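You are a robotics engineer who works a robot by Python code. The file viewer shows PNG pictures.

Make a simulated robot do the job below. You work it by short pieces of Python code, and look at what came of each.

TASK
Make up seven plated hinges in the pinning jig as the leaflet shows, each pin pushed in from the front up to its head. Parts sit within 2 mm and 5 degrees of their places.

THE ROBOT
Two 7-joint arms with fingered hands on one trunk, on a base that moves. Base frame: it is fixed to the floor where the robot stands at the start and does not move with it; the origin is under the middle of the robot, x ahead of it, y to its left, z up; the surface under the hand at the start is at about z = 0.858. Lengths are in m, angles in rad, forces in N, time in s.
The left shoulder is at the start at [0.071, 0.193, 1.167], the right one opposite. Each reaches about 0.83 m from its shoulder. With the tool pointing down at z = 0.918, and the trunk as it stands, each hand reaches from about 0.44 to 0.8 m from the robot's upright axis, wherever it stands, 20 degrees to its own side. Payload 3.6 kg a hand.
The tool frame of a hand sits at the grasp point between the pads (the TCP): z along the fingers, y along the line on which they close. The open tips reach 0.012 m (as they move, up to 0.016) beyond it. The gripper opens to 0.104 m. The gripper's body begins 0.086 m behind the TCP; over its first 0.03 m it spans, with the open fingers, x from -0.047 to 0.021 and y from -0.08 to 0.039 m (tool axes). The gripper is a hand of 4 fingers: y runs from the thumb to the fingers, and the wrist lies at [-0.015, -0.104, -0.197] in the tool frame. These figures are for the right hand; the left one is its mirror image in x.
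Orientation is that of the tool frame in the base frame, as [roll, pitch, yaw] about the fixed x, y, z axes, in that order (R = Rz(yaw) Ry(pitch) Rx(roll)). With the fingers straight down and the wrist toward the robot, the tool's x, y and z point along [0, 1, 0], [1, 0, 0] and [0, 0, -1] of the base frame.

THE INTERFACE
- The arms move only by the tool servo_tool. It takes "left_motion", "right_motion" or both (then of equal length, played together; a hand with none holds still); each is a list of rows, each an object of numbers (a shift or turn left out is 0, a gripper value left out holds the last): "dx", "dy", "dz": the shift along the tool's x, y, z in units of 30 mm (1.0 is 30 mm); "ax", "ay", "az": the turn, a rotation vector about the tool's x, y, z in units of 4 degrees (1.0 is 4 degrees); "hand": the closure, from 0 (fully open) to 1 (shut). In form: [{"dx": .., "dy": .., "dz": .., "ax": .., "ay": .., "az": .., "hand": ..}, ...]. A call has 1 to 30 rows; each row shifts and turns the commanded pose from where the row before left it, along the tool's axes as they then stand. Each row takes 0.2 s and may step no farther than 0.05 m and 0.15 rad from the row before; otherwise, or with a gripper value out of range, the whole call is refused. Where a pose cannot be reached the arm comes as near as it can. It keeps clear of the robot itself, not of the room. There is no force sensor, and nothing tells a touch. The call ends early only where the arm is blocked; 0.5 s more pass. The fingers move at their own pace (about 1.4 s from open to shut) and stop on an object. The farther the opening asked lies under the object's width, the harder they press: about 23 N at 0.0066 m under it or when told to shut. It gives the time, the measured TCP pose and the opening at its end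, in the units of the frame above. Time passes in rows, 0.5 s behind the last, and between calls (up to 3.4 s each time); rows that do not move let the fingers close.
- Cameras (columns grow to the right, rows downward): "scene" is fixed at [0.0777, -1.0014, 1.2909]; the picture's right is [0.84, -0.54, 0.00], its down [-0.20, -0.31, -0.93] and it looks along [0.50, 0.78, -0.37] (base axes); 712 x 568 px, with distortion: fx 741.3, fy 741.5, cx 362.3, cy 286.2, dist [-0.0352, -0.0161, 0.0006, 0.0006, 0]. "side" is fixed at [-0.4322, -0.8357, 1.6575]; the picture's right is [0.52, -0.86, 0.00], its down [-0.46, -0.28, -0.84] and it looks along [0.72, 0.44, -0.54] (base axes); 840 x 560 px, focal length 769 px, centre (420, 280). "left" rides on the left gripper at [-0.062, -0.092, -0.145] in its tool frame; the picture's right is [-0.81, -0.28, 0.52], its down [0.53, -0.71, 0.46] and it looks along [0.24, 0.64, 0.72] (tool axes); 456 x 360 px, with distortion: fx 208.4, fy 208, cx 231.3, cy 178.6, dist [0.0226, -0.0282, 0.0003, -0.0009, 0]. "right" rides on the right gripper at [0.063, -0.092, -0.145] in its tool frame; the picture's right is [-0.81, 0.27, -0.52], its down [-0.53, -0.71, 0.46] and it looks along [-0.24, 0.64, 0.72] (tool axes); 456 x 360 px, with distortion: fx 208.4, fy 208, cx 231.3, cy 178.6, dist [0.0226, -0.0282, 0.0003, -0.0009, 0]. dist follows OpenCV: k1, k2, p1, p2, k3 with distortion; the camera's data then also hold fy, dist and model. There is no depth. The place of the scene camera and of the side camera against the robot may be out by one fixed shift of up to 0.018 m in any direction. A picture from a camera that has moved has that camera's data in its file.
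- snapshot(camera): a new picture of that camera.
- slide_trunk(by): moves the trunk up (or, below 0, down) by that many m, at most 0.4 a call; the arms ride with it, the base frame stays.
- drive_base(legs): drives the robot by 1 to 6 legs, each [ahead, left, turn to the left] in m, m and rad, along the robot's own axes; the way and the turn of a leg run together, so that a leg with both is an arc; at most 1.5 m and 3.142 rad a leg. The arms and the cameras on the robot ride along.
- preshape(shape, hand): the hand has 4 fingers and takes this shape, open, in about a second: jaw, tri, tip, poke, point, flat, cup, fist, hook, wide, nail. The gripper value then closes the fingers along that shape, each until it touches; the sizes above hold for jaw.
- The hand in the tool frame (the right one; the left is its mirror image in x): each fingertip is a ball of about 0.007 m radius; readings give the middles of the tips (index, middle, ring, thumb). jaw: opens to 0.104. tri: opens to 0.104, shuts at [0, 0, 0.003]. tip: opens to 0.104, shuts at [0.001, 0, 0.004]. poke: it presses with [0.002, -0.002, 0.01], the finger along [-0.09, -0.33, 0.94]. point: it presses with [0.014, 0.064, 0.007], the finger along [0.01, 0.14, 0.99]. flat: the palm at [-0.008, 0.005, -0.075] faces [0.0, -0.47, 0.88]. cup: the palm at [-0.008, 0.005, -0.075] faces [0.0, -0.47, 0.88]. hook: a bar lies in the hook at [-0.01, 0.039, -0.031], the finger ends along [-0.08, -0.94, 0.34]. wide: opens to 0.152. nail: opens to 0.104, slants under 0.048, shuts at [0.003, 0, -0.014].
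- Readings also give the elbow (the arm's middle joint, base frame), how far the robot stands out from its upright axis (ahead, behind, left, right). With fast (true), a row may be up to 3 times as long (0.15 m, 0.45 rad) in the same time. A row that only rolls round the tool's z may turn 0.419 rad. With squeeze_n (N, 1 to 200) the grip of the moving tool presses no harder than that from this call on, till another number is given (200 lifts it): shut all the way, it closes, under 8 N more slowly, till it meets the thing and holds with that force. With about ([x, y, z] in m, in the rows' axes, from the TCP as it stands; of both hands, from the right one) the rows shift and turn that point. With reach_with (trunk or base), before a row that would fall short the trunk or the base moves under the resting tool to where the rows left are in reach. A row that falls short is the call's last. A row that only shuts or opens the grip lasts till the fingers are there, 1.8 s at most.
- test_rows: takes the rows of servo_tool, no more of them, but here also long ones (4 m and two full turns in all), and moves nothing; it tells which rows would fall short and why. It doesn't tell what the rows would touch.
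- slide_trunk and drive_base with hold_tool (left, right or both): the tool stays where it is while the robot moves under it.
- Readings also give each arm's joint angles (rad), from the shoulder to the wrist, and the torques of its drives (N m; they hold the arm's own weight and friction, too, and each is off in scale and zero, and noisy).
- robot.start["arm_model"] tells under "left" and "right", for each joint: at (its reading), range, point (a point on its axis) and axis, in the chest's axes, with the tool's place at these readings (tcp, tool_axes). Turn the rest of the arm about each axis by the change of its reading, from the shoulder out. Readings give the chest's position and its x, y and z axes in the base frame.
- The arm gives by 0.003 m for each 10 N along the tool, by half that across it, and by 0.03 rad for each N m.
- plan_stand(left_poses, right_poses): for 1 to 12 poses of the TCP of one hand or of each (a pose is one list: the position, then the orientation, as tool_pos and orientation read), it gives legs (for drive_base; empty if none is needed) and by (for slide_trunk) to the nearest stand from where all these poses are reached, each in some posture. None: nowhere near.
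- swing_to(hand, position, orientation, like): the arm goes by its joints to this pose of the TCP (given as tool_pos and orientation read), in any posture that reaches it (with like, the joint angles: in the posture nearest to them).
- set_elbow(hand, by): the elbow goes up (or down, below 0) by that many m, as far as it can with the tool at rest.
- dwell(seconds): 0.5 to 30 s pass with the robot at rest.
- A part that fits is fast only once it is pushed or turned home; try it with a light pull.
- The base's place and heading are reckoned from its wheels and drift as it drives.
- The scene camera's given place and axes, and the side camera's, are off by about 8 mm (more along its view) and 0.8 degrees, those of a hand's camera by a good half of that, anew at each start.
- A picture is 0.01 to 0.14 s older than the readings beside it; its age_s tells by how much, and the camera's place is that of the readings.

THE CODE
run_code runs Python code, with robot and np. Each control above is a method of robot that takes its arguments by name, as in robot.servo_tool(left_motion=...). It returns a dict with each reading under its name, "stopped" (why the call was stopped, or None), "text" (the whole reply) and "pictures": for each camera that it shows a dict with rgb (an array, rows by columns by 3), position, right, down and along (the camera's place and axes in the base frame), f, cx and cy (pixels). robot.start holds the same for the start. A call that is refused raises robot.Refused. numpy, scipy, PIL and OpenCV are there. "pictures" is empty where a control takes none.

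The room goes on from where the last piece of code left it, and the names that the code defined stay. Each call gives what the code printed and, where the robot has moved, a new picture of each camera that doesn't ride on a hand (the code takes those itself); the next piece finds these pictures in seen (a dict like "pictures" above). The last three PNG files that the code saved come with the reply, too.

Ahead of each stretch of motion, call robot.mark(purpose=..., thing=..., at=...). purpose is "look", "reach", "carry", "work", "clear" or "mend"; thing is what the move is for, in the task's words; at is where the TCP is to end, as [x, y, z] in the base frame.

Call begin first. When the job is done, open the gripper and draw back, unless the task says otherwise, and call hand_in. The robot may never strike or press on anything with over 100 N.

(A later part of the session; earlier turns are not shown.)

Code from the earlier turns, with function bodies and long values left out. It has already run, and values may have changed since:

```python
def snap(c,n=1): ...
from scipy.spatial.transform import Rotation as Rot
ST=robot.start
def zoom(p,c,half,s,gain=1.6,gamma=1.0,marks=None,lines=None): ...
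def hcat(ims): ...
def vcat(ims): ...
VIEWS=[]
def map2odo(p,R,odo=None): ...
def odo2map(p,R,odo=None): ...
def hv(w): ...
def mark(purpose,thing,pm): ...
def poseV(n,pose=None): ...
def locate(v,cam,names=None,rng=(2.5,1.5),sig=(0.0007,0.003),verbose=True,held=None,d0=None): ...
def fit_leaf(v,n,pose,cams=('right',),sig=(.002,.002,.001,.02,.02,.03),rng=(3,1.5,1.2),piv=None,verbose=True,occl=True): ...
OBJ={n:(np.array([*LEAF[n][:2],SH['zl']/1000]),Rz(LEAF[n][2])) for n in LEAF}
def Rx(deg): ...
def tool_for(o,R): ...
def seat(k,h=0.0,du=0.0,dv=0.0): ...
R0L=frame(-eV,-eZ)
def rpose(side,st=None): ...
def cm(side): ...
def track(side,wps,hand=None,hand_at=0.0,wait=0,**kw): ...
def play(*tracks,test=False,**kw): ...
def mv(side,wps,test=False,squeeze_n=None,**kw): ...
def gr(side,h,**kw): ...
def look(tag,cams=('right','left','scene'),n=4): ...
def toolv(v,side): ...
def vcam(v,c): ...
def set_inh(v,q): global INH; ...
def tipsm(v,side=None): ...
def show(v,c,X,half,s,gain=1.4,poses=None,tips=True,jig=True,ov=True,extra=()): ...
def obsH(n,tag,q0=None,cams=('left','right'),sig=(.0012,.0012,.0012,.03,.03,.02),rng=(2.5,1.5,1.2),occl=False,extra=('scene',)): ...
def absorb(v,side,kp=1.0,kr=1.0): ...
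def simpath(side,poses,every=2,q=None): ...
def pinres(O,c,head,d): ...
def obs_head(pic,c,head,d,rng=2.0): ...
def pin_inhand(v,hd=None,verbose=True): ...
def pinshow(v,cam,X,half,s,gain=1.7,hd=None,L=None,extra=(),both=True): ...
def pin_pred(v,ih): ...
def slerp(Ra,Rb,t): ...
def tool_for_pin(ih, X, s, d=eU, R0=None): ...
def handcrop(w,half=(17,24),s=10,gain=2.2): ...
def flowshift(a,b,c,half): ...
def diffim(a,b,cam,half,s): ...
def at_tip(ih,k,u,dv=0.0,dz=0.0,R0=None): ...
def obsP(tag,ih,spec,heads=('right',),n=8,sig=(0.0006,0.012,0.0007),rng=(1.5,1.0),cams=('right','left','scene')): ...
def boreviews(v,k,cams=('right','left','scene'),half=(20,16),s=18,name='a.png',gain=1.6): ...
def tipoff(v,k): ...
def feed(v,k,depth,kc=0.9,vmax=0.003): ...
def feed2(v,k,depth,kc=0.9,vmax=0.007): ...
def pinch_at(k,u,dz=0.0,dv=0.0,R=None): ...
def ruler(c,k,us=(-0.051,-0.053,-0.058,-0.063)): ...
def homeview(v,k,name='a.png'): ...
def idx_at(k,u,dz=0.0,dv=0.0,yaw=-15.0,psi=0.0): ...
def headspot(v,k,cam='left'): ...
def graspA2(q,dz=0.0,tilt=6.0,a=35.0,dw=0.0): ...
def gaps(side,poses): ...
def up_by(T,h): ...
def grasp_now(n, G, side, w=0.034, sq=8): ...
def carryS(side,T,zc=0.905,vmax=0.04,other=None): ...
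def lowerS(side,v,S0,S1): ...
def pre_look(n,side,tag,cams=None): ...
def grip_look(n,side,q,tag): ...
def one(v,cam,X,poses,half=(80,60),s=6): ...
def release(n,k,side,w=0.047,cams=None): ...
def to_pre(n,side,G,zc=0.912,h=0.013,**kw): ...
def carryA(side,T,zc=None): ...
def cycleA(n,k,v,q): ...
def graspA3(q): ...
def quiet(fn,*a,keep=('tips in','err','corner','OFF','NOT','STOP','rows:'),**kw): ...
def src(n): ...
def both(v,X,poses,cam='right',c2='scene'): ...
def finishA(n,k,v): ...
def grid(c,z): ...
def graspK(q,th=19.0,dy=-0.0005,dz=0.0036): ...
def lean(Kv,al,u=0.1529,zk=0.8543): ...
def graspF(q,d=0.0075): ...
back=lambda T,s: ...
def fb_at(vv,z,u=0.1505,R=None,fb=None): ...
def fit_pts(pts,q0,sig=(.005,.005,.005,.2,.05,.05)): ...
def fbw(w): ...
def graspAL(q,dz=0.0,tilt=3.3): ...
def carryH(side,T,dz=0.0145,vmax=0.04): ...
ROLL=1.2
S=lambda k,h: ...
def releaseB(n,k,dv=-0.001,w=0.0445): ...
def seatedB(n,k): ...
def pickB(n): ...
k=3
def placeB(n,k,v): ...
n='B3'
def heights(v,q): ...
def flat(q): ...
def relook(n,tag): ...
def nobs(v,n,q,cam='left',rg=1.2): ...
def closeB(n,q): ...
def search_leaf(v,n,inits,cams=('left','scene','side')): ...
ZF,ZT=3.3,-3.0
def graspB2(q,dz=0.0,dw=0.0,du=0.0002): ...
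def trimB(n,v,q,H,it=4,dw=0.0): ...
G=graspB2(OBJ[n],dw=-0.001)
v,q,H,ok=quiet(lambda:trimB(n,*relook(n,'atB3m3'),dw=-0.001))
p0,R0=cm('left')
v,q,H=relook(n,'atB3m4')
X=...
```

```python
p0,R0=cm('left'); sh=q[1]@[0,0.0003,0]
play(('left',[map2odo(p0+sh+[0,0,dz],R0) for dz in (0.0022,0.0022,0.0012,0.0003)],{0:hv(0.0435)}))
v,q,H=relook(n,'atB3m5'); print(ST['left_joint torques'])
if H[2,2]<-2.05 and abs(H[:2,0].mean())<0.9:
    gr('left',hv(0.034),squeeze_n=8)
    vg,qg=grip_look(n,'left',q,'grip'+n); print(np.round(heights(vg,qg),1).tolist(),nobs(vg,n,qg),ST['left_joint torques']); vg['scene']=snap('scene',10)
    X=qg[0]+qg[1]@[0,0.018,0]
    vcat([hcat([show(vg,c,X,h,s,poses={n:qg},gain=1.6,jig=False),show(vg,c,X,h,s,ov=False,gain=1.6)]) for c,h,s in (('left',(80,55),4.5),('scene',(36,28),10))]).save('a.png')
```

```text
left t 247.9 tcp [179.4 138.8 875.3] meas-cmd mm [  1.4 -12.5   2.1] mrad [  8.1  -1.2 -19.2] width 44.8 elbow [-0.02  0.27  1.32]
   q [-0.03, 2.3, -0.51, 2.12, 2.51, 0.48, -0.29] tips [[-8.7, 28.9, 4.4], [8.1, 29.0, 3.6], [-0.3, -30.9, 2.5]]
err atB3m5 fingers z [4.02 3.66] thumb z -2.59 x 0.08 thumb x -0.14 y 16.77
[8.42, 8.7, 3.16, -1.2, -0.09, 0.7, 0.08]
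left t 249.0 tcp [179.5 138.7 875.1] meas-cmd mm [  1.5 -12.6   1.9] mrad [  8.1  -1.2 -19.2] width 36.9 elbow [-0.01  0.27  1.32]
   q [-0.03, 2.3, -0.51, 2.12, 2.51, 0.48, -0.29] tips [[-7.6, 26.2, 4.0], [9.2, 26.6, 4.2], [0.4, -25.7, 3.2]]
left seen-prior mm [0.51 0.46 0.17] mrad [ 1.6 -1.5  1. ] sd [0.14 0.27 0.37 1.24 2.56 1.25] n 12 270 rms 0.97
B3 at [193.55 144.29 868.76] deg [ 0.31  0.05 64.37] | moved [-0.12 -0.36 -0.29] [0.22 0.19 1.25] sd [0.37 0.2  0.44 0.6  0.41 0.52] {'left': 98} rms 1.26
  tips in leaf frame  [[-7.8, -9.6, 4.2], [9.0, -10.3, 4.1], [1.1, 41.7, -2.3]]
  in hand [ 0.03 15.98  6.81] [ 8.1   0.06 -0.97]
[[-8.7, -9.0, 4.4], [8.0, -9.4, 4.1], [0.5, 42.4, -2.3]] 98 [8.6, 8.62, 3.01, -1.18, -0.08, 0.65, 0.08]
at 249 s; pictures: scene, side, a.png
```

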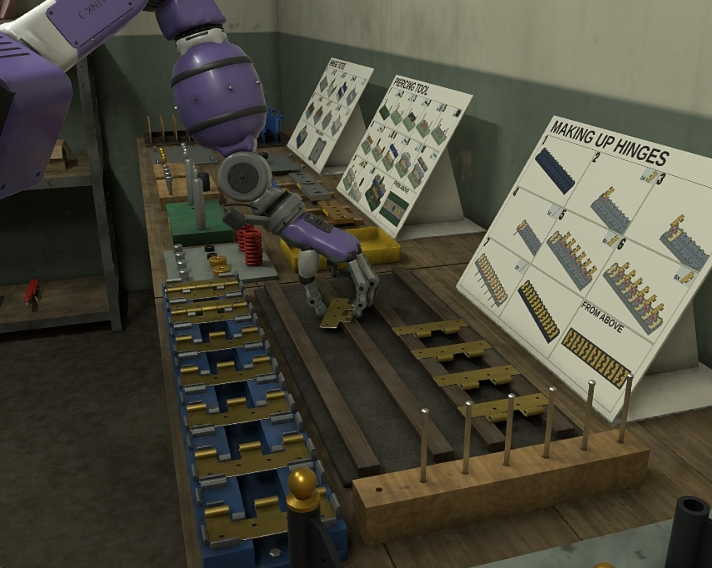

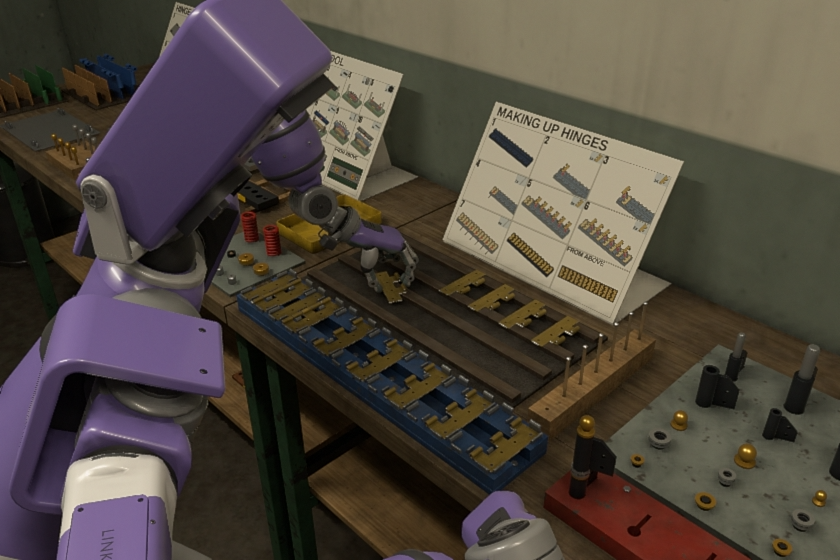

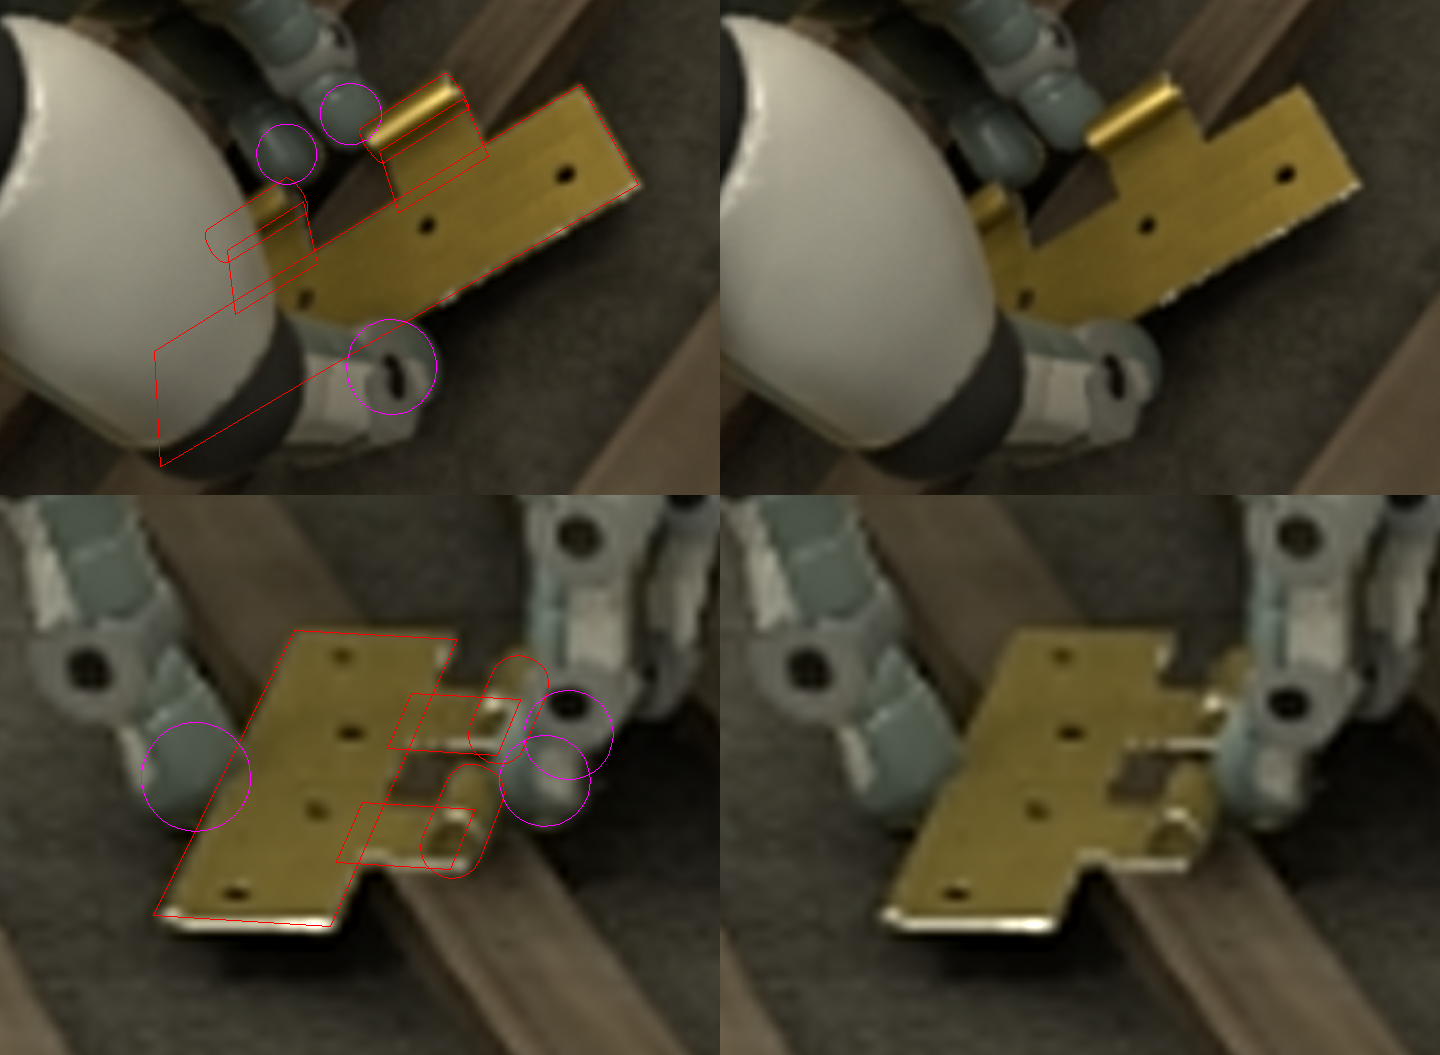

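```python
def liftchk(n,vg,qg,h=0.006):
    ih0=(INH[0].copy(),INH[1].copy())
    absorb(vg,'left',0.7,[.2,.2,.5]); p0,R0=cm('left'); mark('carry','two-knuckle leaf',tool_for(*S(k,0.0055))[0])
    mv('left',[(p0+[0,0,h],R0)],vmax=0.004,vstart=0.003,vend=0.003)
    v,q=obsH(n,'lift'+n,cams=('left',),sig=(.0007,.0007,.0007,.02,.015,.02),rng=(3,1.5,1.2),extra=()); H=heights(v,q)
    dr=(INH[0]-ih0[0])*1000; print('err lift',np.round(H,1).tolist(),round(ST['left_grip_width']*1000,1),nobs(v,n,q),'drift',np.round(dr,2))
    c0=vcam(vg,'left').proj(qg[0]+qg[1]@[0,0.015,0]); im=hcat([zoom(x['left'],c0,(65,55),5,1.7) for x in (vg,v)])
    return v,q,(0.0355<ST['left_grip_width'] and nobs(v,n,q)>70 and np.abs(dr).max()<1.2),im
v,q,ok,im=liftchk(n,vg,qg); print(ok); im.save('a.png')
```

```text
left t 249.8 tcp [178.8 138.1 878.2] meas-cmd mm [  0.5 -13.6  -1.1] mrad [  3.8  -2.2 -18.8] width 36.4 elbow [-0.02  0.27  1.33]
   q [-0.01, 2.31, -0.52, 2.13, 2.51, 0.47, -0.28] tips [[-7.5, 25.2, 4.0], [9.7, 24.9, 3.8], [0.4, -25.7, 3.2]]
left seen-prior mm [-0.27  0.31 -0.36] mrad [ 1.3 -0.1  1.5] sd [0.13 0.25 0.33 1.15 2.2  1.14] n 14 285 rms 0.85
B3 at [193.18 144.86 873.58] deg [ 0.46  0.51 64.64] | moved [ 0.02  0.32 -0.65] [-0.11  0.38  0.22] sd [0.4  0.19 0.49 0.7  0.61 0.55] {'left': 101} rms 1.18
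  tips in leaf frame  [[-8.1, -8.7, 4.9], [9.1, -8.7, 5.0], [0.9, 41.7, -1.7]]
  in hand [ 0.4  15.75  7.55] [ 8.39 -0.19 -1.21]
err lift [[-9.1, -9.1, 5.2], [7.6, -9.5, 4.9], [0.3, 42.2, -1.8]] 36.4 101 drift [ 0.37 -0.23  0.73]
True
at 250 s; pictures: scene, side, a.png
```

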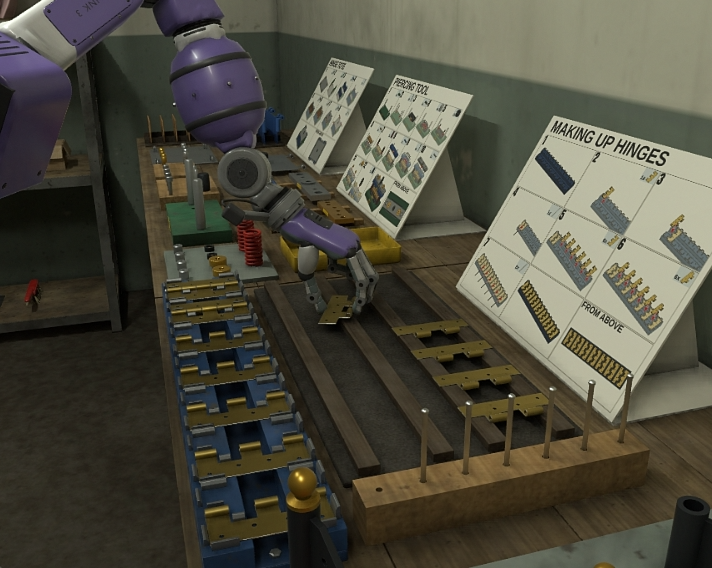

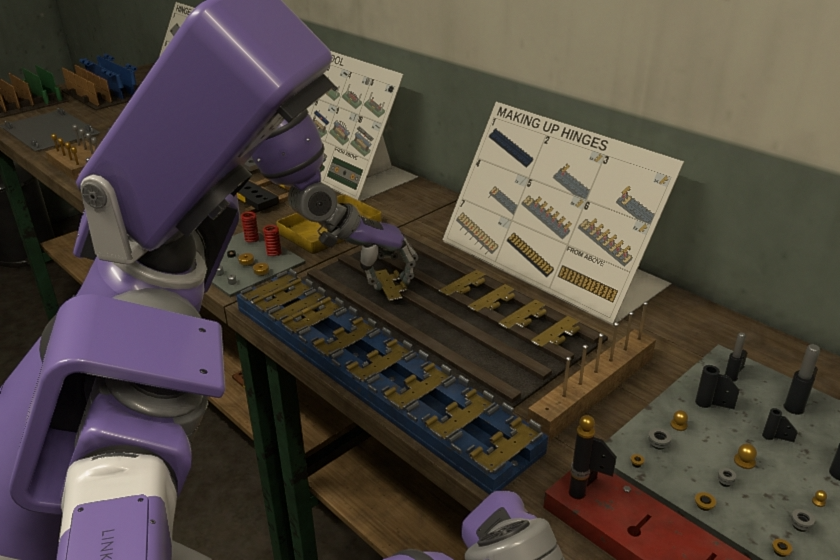

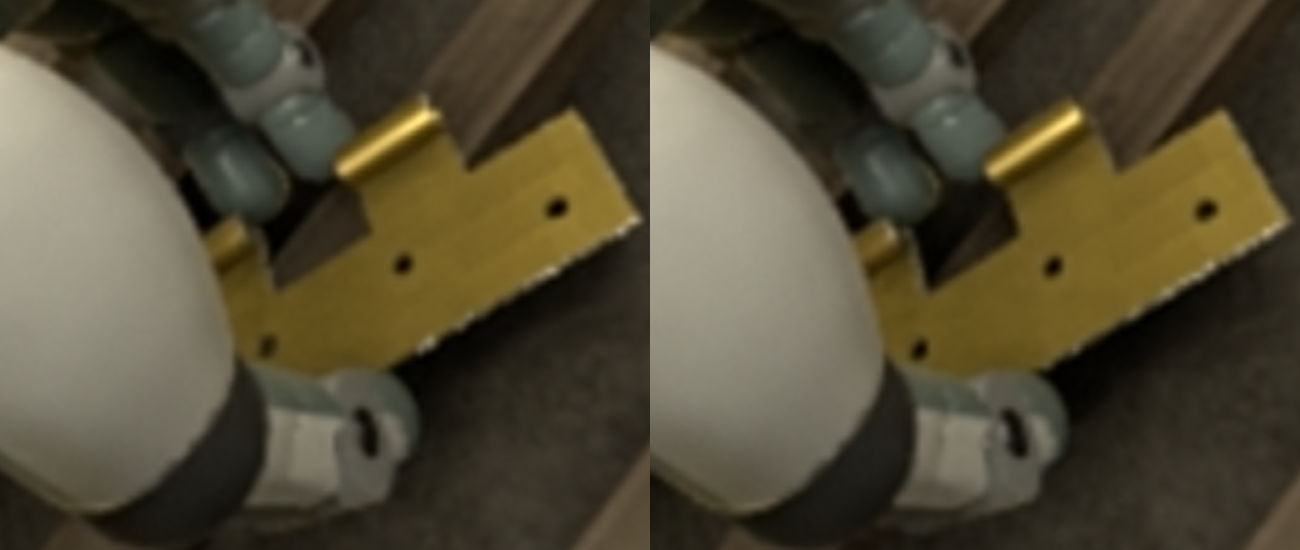

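```python
def placeB(n,k,v,tr=None):
    ims=[]; pic=lambda v,q:ims.append(show(v,'left',q[0]+[0,0.008,0],(80,60),4,poses={n:q},gain=1.6))
    def save(): vcat([hcat(ims[i:i+2]) for i in range(0,len(ims),2)]).save('a.png')
    mark('carry','two-knuckle leaf',tool_for(*S(k,0.0055))[0])
    if tr is None: tr=carryH('left',tool_for(*S(k,0.0150)),dz=0.0135,vmax=0.04)
    g=gaps('left',tr[1]); r=play(tr,test=True); assert 'every row' in r['text'] and min(g.values())>15,g
    play(tr)
    def meas(tag,h,sig,rng,occl=False):
        v,q=obsH(n,tag+n,cams=('left',),sig=sig,rng=rng,occl=occl,extra=()); e=(q[0]-S(k,h)[0])*1000; an=np.degrees(Rot.from_matrix(q[1]).as_rotvec()); m=nobs(v,n,q)
        print('err',tag,np.round(e,2),np.round(an,1),'width',round(ST['left_grip_width']*1000,1),'obs',m,'z',np.round(heights(v,q)[:,2],1)); pic(v,q); return v,q,e,an,m
    v,q,e,an,m=meas('hov',0.015,(.0007,.0007,.0005,.02,.015,.02),(3,1.5,1.2))
    if np.abs(e).max()>4 or np.abs(an-[ROLL,0,0]).max()>4 or m<50: save(); print('HOVER OFF'); return v,q,False
    absorb(v,'left',np.array([0.9,0.9,0.8]),[.5,.5,.8])
    mv('left',[tool_for(*S(k,0.0128)),tool_for(*S(k,0.0095))],vmax=0.003,blend=0.001,vend=0.002,vstart=0.003)
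    v,q,e,an,m=meas('mid',0.0095,(.0005,.0005,.0003,.008,.006,.015),(2,1.5,1.2))
    if np.abs(e[:2]).max()>1.6 or abs(e[2])>2.2 or np.abs(an-[ROLL,0,0]).max()>3 or m<50: save(); print('MID OFF'); return v,q,False
    absorb(v,'left',np.array([0.8,0.6,0.8]),[.3,.3,.5]); T=tool_for(*S(k,HLOW)); p0,R0=cm('left')
    play(('left',[map2odo(np.r_[T[0][:2],(p0[2]+T[0][2])/2],T[1]),map2odo(*T)],{}))
    v,q,e,an,m=meas('low',HLOW,(.0005,.0005,.0005,.012,.01,.015),(2,1.5,1.2),True)
    if abs(e[0])>1.0 or abs(e[1])>1.6 or e[2]>1.7 or np.abs(an-[ROLL,0,0]).max()>3 or m<40: save(); print('LOW OFF'); return v,q,False
    v,q,ok=releaseB(n,k,dv=float(np.clip(-0.0004-0.7*e[1]/1000,-0.0015,0.0)),w=0.045)
    hz=(poseV(n,q)[:8,2]-poseV(n,seat(k))[:8,2])*1000; m=nobs(v,n,q); print('err seated obs',m); ok=hz.max()<1.3 and hz.min()>-2.2 and m>40
    X=seat(k)[0]; ims.append(show(v,'left',X,(80,60),4,ov=False,gain=1.6)); save(); show(v,'scene',X,(70,35),8,ov=False,gain=1.6).save('b.png')
    if ok: seatedB(n,k)
    return v,q,ok
ROLL=2.0; HLOW=0.0050
absorb(v,'left',0.7,[.2,.2,.5]); p0,R0=cm('left'); T=tool_for(*S(k,0.015)); zt=T[0][2]+0.0135
tr=track('left',[(p0+[-0.002,0,0.012],R0),(np.array([0.140,0.125,0.893]),T[1]),(np.array([0.108,0.119,zt]),T[1]),(np.r_[T[0][:2]+[0.014,0.002],zt],T[1]),T],vmax=0.032,wmax=0.12,blend=0.006,acc=0.01,vstart=0.004,vend=0.005)
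print([np.round(odo2map(*p)[0]*1000).tolist() for p in tr[1]]); simpath('left',tr[1],every=3)
v,q,ok=quiet(placeB,n,k,v,tr); print(ok)
```

```text
[[177.0, 152.0, 888.0], [174.0, 150.0, 891.0], [171.0, 148.0, 891.0], [167.0, 145.0, 892.0], [163.0, 142.0, 892.0], [159.0, 139.0, 892.0], [156.0, 137.0, 892.0], [152.0, 134.0, 892.0], [148.0, 131.0, 893.0], [144.0, 128.0, 893.0], [141.0, 126.0, 893.0], [118.0, 121.0, 911.0], [90.0, 116.0, 919.0], [60.0, 112.0, 919.0], [35.0, 109.0, 919.0], [16.0, 106.0, 919.0], [6.0, 105.0, 911.0], [0.0, 104.0, 906.0]]
0 tcp [177 152 888] wrist [  67  223 1069] elbow [ -30  282 1334] m 0.27 e 0.0000 [ 0.06  2.3  -0.58  2.14  2.48  0.45 -0.27]
3 tcp [167 145 892] wrist [  83  243 1073] elbow [ -67  350 1297] m 0.45 e 0.0000 [ 0.38  2.07 -0.68  2.06  1.98  0.11 -0.2 ]
6 tcp [156 137 892] wrist [ 111  256 1075] elbow [-102  403 1204] m 0.58 e 0.0000 [ 1.23  1.79 -1.19  1.93  2.2  -0.45 -0.86]
9 tcp [144 128 893] wrist [ 144  255 1077] elbow [ -86  396 1180] m 0.53 e 0.0000 [ 1.39  1.69 -1.26  1.8   2.33 -0.77 -1.24]
12 tcp [ 90 116 919] wrist [ 107  241 1104] elbow [-110  407 1198] m 0.52 e 0.0000 [ 1.45  1.79 -1.27  1.99  2.32 -0.83 -1.24]
15 tcp [ 16 106 919] wrist [  33  231 1103] elbow [-151  421 1218] m 0.23 e 0.0000 [ 1.5   1.94 -1.4   2.28  2.24 -0.68 -1.16]
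17 tcp [  0 104 906] wrist [  17  229 1090] elbow [-155  423 1216] m 0.18 e 0.0000 [ 1.52  1.95 -1.48  2.33  2.18 -0.62 -1.15]
18 rows: every row is in reach
  tips in leaf frame  [[-8.7, -9.1, 4.0], [8.5, -9.1, 4.1], [0.5, 42.2, -1.1]]
err hov [-1.35 -1.59  0.11] [ 0.8 -0.2  0. ] width 36.4 obs 82 z [ 4.3  3.9 -1.5]
  tips in leaf frame  [[-8.5, -9.2, 3.7], [8.7, -9.2, 3.9], [0.7, 42.2, -1.1]]
err mid [ 0.81 -0.34  0.49] [ 1.6 -0.  -0.1] width 36.4 obs 116 z [ 4.1  3.7 -1.5]
  tips in leaf frame  [[-8.5, -9.1, 3.2], [8.8, -9.1, 3.2], [0.6, 42.3, -1.2]]
err low [-0.05 -0.15 -0.1 ] [ 1.6  0.2 -0.2] width 36.4 obs 113 z [ 3.5  3.1 -1.6]
plate corners over the rails [-1.1 -1.1  0.9  0.8] [[-9.7, 73.2, 894.3], [8.3, 73.7, 893.7], [1.1, 130.5, 890.4]]
err seated obs 119
True
at 257 s; pictures: scene, side, a.png, b.png
```

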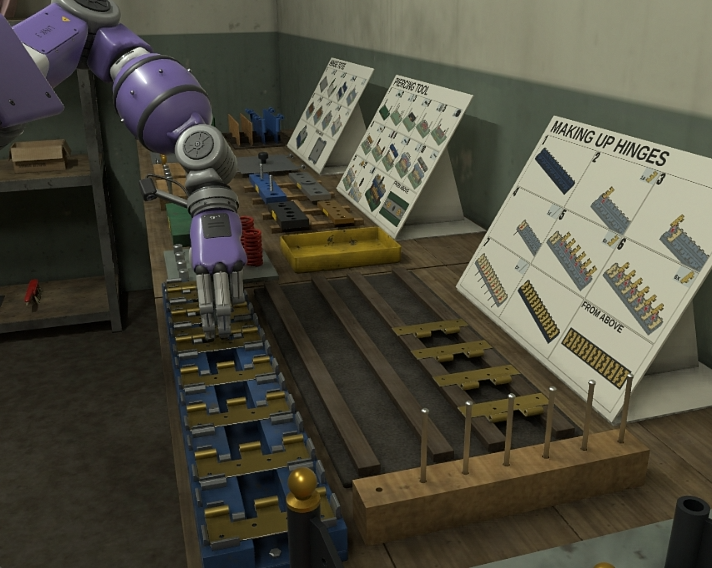

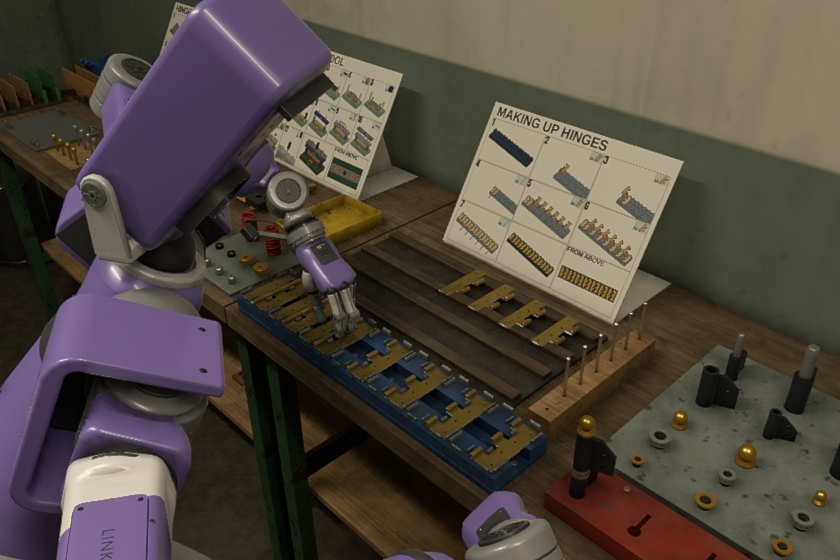

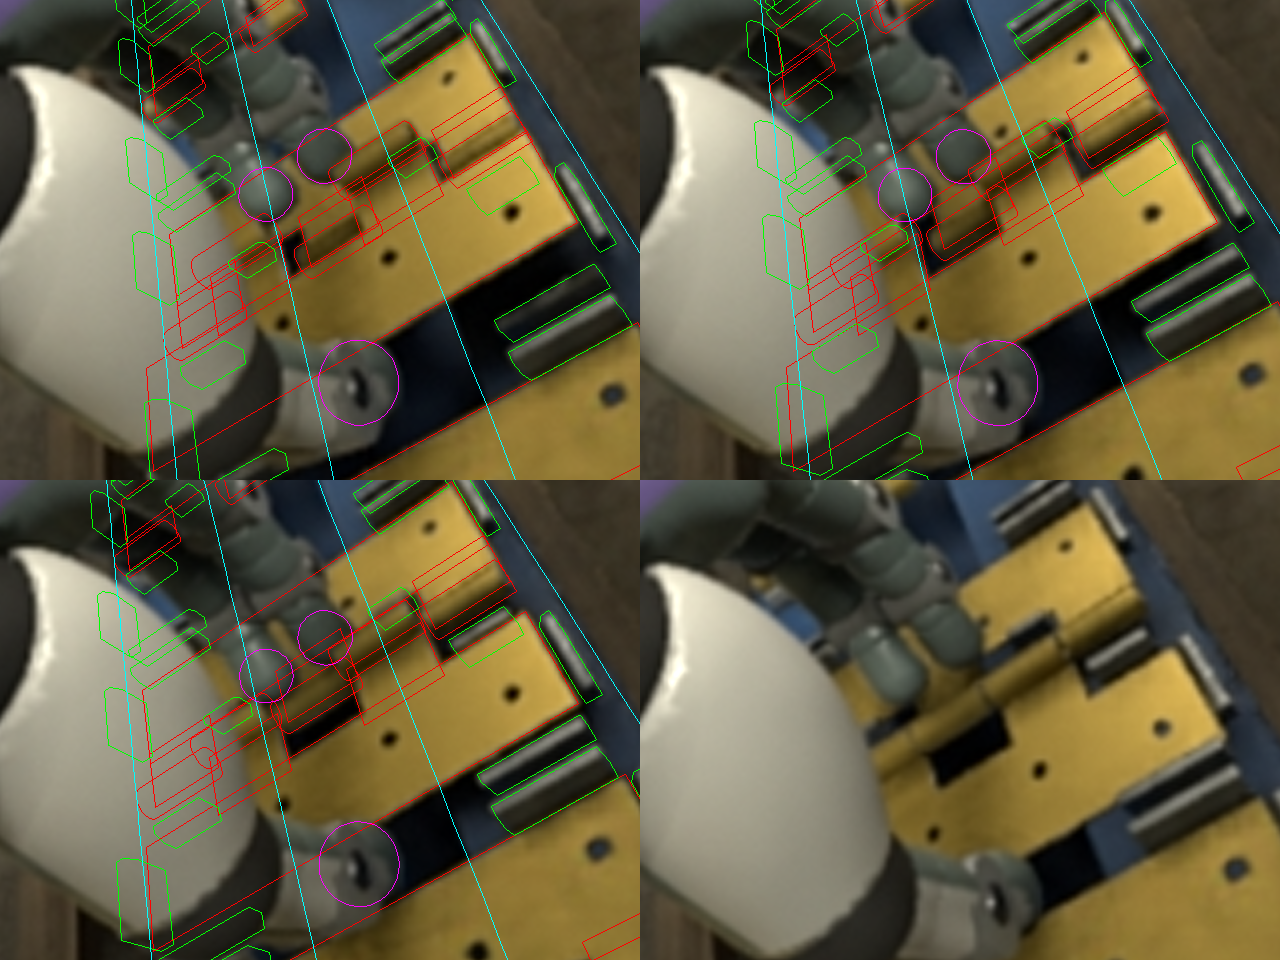

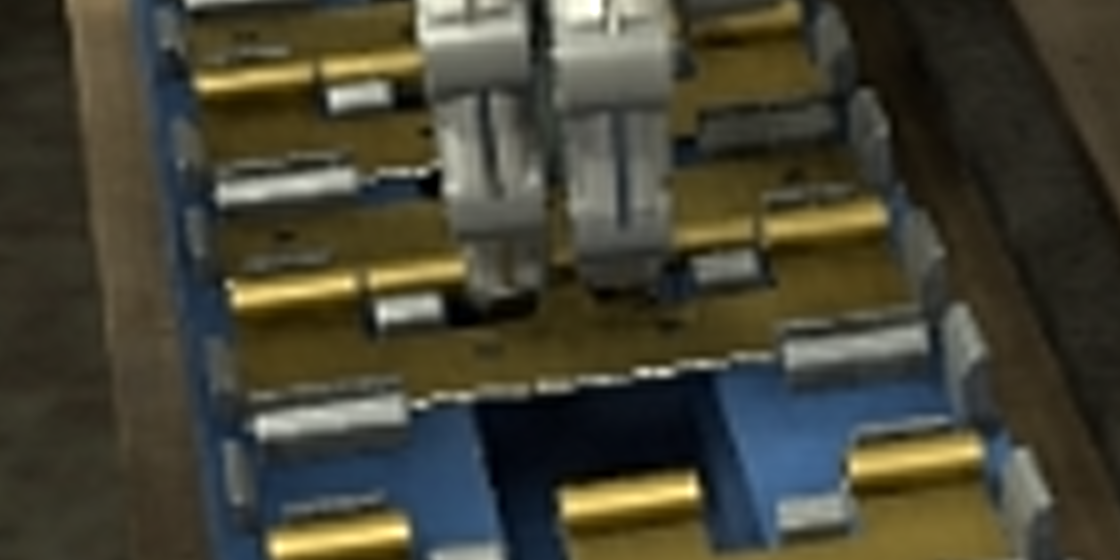

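```python
ZF,ZT=3.5,-2.8
def pickB(n):
    G=graspB2(OBJ[n]); p0,R0=cm('left'); mark('reach','two-knuckle leaf',G[0]); dr=(G[0]-p0)[:2]; dr/=np.linalg.norm(dr)
    tr=track('left',[(p0+[0,0,0.016],R0),(np.r_[p0[:2]+0.02*dr,0.920],R0),(np.r_[G[0][:2]-0.03*dr,0.905],G[1]),up_by(G,0.024),up_by(G,0.011)],vmax=0.045,blend=0.006,acc=0.014,vstart=0.005,vend=0.005)
    g=gaps('left',tr[1]); r=play(tr,test=True); assert 'every row' in r['text'] and min(g.values())>15,g
    play(tr); v,q=pre_look(n,'left','pre'+n); print('err pre',np.round(v['left_d']*1000,1),'width',ST['left_grip_width'],ST['left_joint torques'])
    assert np.abs(v['left_d'][:3]).max()<0.005
    absorb(v,'left',0.9,[.6,.4,.6]); OBJ[n]=flat(q); G=graspB2(OBJ[n])
    mv('left',[up_by(G,0.007),G],vmax=0.0045,vstart=0.004,vend=0.003,blend=0.001)
    for i in range(3):
        v,q,H=relook(n,'at'+n); lag=v['left_d'][2]*1000; print('err lag %.2f'%lag,ST['left_joint torques'])
        ex=H[:2,0].mean(); ef=H[:2,2].mean()-H[2,2]-(ZF-ZT); ey=(H[:2,1].mean()+H[2,1])/2-16.8
        if H[2,2]<-2.15 and abs(ex)<0.9 and abs(ef)<0.8 and abs(ey)<1.6: break
        p0,R0=cm('left'); d=-0.9*np.array([ex if abs(ex)>0.5 else 0,ey if abs(ey)>0.8 else 0,max(H[2,2]+2.6,0)])/1000
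        play(('left',[map2odo(p0+d,Rx(np.degrees(ef/52)*0.7 if abs(ef)>0.5 else 0)@R0)],{}))
    else: print('TRIM OFF'); return v,q,False,show(v,'left',q[0]+[0,0.018,0],(80,60),4,poses={n:q},gain=1.6)
    gr('left',hv(0.034),squeeze_n=8)
    vg,qg=grip_look(n,'left',q,'grip'+n); H=heights(vg,qg); print('err grip',np.round(H,1).tolist(),round(ST['left_grip_width']*1000,1),nobs(vg,n,qg))
    if not(0.0358<ST['left_grip_width']<0.041 and nobs(vg,n,qg)>70 and H[2,2]<-1.8): print('GRIP OFF'); return vg,qg,False,show(vg,'left',qg[0]+[0,0.018,0],(80,60),4,poses={n:qg},gain=1.6)
    return liftchk(n,vg,qg,0.005)
n='B4'; k=4
v,q,ok,im=quiet(pickB,n,keep=('err','OFF','rows:')); print(ok); im.save('a.png')
```

```text
11 rows: every row is in reach
err pre [1.2 2.2 1.3 4.2 3.9 1. ] width 0.0449 [13.82, 7.4, 6.39, 3.11, 0.7, 0.29, 0.12]
err atB4 fingers z [4.7  4.26] thumb z -1.60 x 0.62 thumb x 0.40 y 16.61
err lag 1.09 [12.47, 6.06, 5.3, 2.99, 0.43, 0.24, 0.1]
err atB4 fingers z [4.41 3.97] thumb z -1.79 x 0.46 thumb x 0.19 y 16.34
err lag 1.75 [11.94, 5.77, 5.0, 2.89, 0.42, 0.26, 0.09]
err atB4 fingers z [3.98 3.53] thumb z -2.23 x 0.59 thumb x 0.35 y 16.35
err lag 2.05 [11.92, 5.54, 4.7, 2.18, 0.2, 0.08, -0.01]
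err grip [[-8.1, -10.7, 3.6], [8.6, -11.0, 3.2], [0.9, 40.8, -3.0]] 36.2 132
err lift [[-8.2, -10.6, 3.5], [8.5, -10.9, 3.2], [0.8, 40.9, -2.5]] 36.4 134 drift [0.08 0.15 0.07]
True
at 263 s; pictures: scene, side, a.png
```

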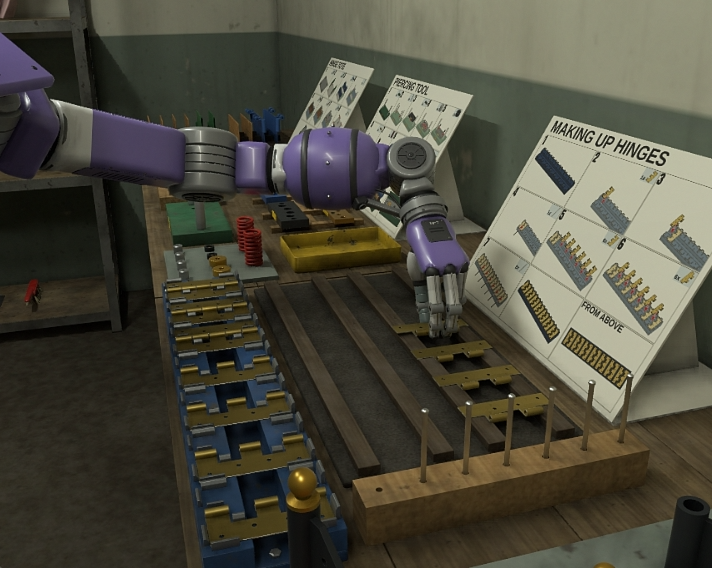

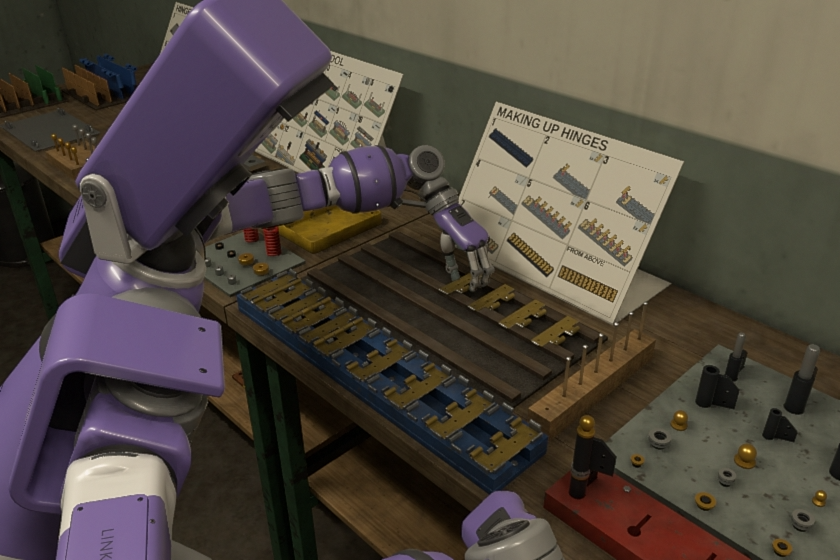

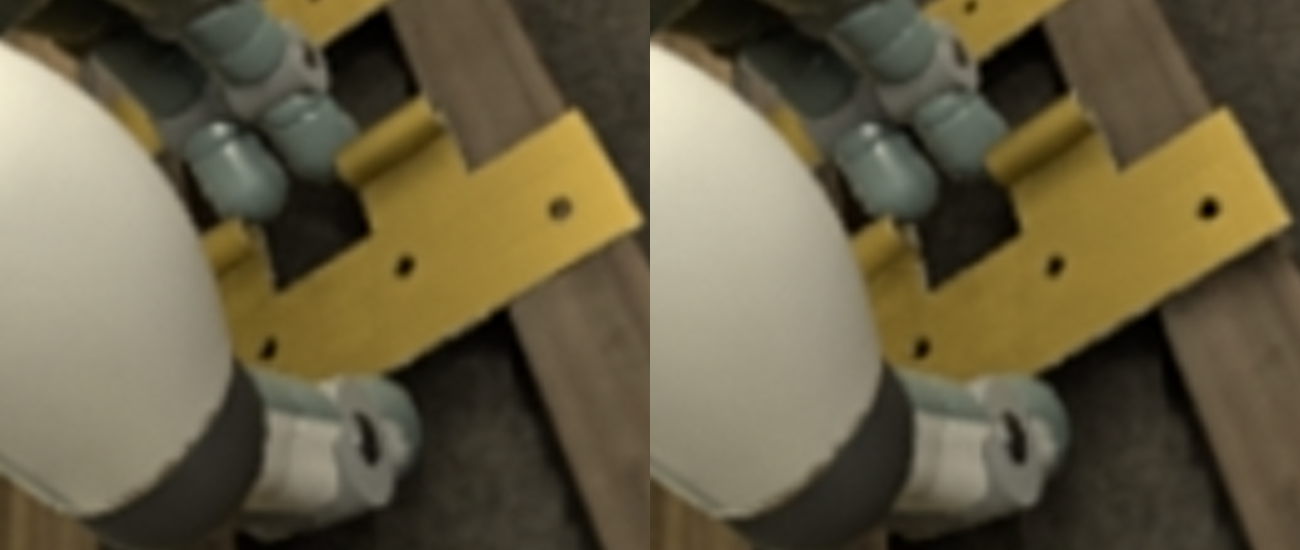

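```python
absorb(v,'left',0.8,[.2,.2,.5])
v,q,ok=quiet(placeB,n,k,v,keep=('err','OFF','rows:','corners')); print(ok)
```

```text
12 rows: every row is in reach
err hov [-1.41 -0.06 -1.37] [ 1.4 -0.2 -0.4] width 35.9 obs 110 z [ 3.3  3.  -2. ]
err mid [ 0.11 -0.1  -0.01] [1.9 0.  0.2] width 35.9 obs 121 z [ 3.2  2.9 -2. ]
err low [0.15 0.29 0.81] [ 1.4 -0.2  0.1] width 35.7 obs 128 z [ 2.8  2.4 -2. ]
plate corners over the rails [3.9 5.6 5.2 6.9] [[-8.1, -15.0, 893.7], [9.7, -15.3, 893.4], [0.9, 43.4, 889.7]]
err seated obs 137
False
at 269 s; pictures: scene, side, a.png, b.png
```

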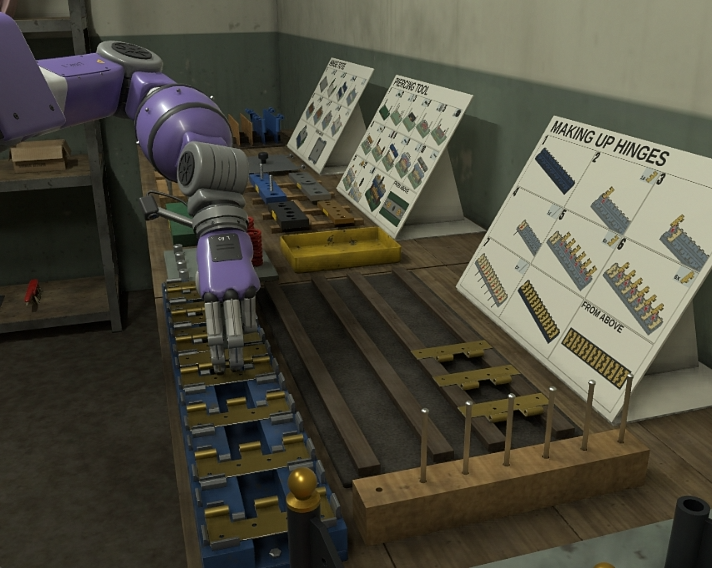

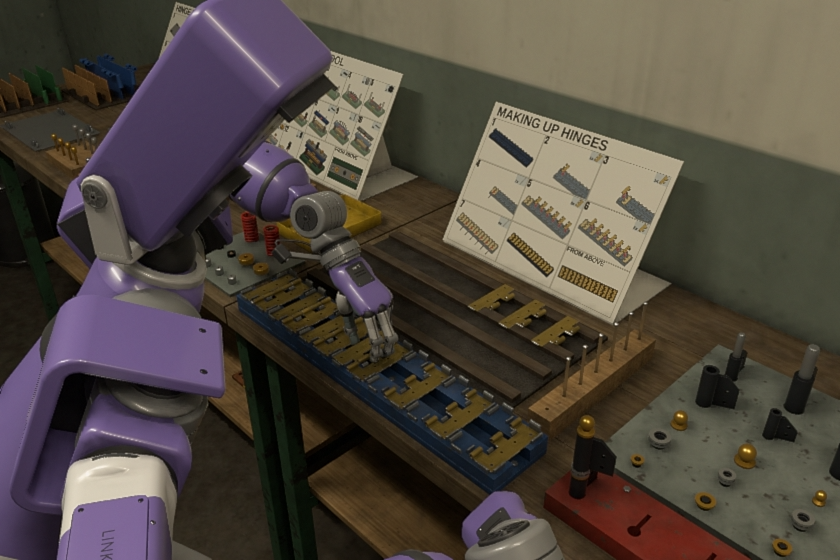

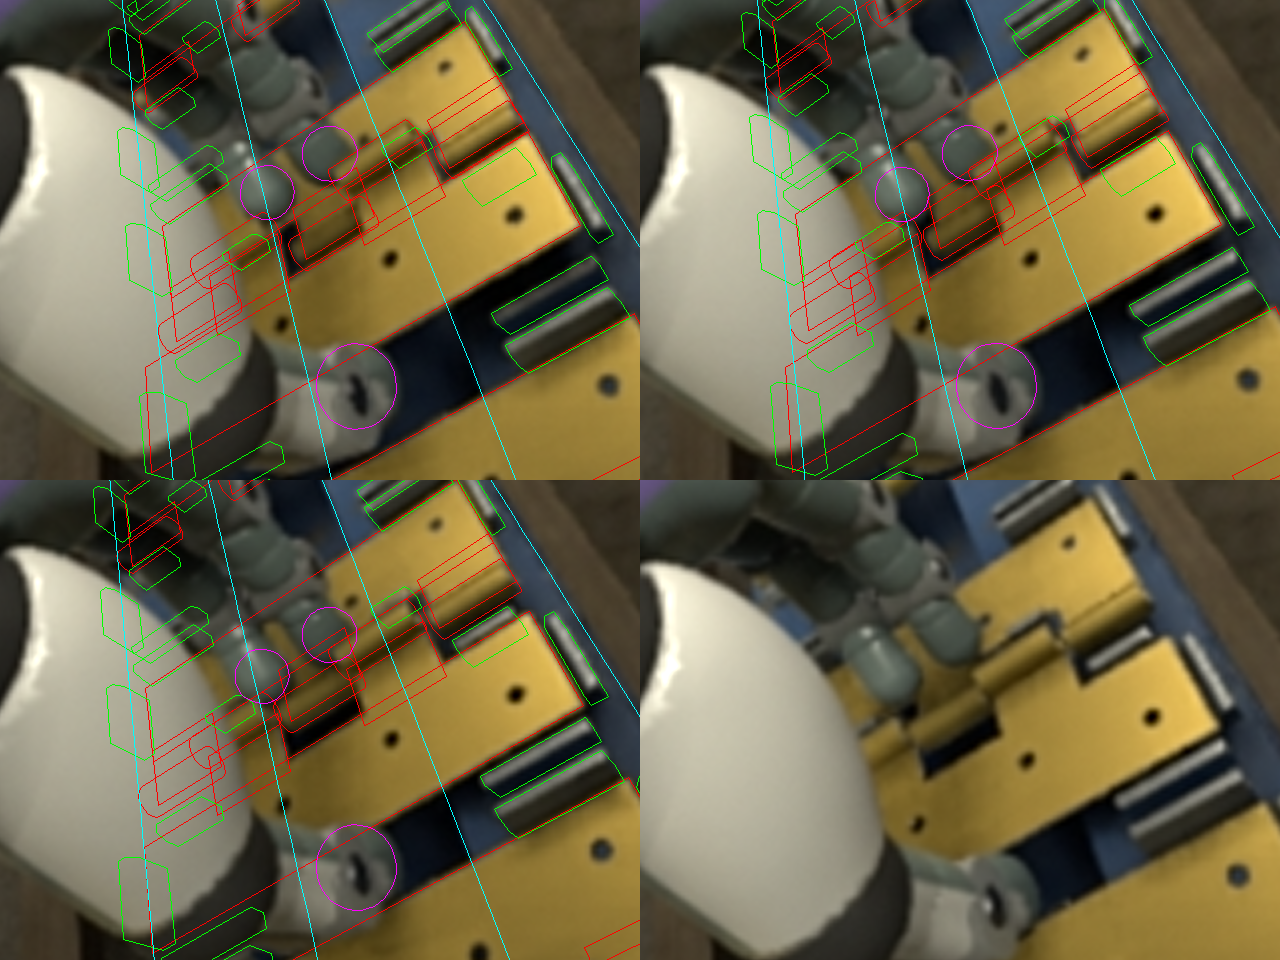

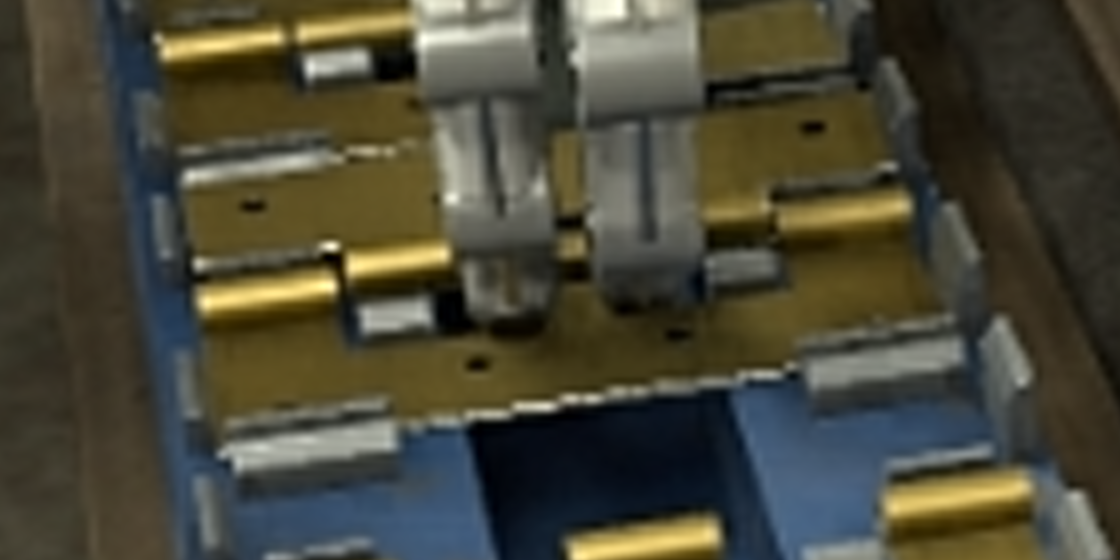

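```python
def chkB(n,k,tag):
    v=look(tag,('left','scene'),n=6); locate(v,'left',rng=(3,1.5),sig=(0.001,0.004),verbose=False)
    q=fit_leaf(v,n,seat(k,0.0002),('left',),sig=(.0004,.0004,.002,.04,.03,.006),rng=(3,1.5,1.2),verbose=False)
    hz=(poseV(n,q)[:8,2]-poseV(n,seat(k))[:8,2])*1000; m=nobs(v,n,q); print('plate corners',np.round(hz[::2],1),m,tipsm(v)); X=seat(k)[0]
    hcat([show(v,'left',X,(80,60),4,ov=False,gain=1.6),show(v,'scene',X,(70,35),6.5,ov=False,gain=1.6)]).save('a.png')
    return v,q,hz.max()<1.4 and hz.min()>-2.2 and m>40
p0,R0=cm('left'); pw=map2odo(p0+[0,0.0004,0.0005],R0); play(('left',[pw,pw],{0:hv(0.049)}))
v,q,ok=chkB(n,k,'rel2B4'); print(ok)
```

```text
left t 270.4 tcp [ -0.6   4.7 896.6] meas-cmd mm [-1.2 -9.6  1.3] mrad [ -5.9  -3.1 -19.8] width 48.6 elbow [-0.07  0.39  1.17]
   q [0.9, 1.63, -0.78, 2.39, 1.62, -0.59, -0.42] tips [[-8.8, 32.4, 4.5], [10.1, 30.9, 3.3], [0.3, -32.3, 3.2]]
plate corners [-0.4 -0.2  0.5  0.7] 123 [[-8.0, -20.3, 894.0], [10.9, -18.8, 895.1], [1.5, 44.3, 890.3]]
True
at 270 s; pictures: scene, side, a.png
```

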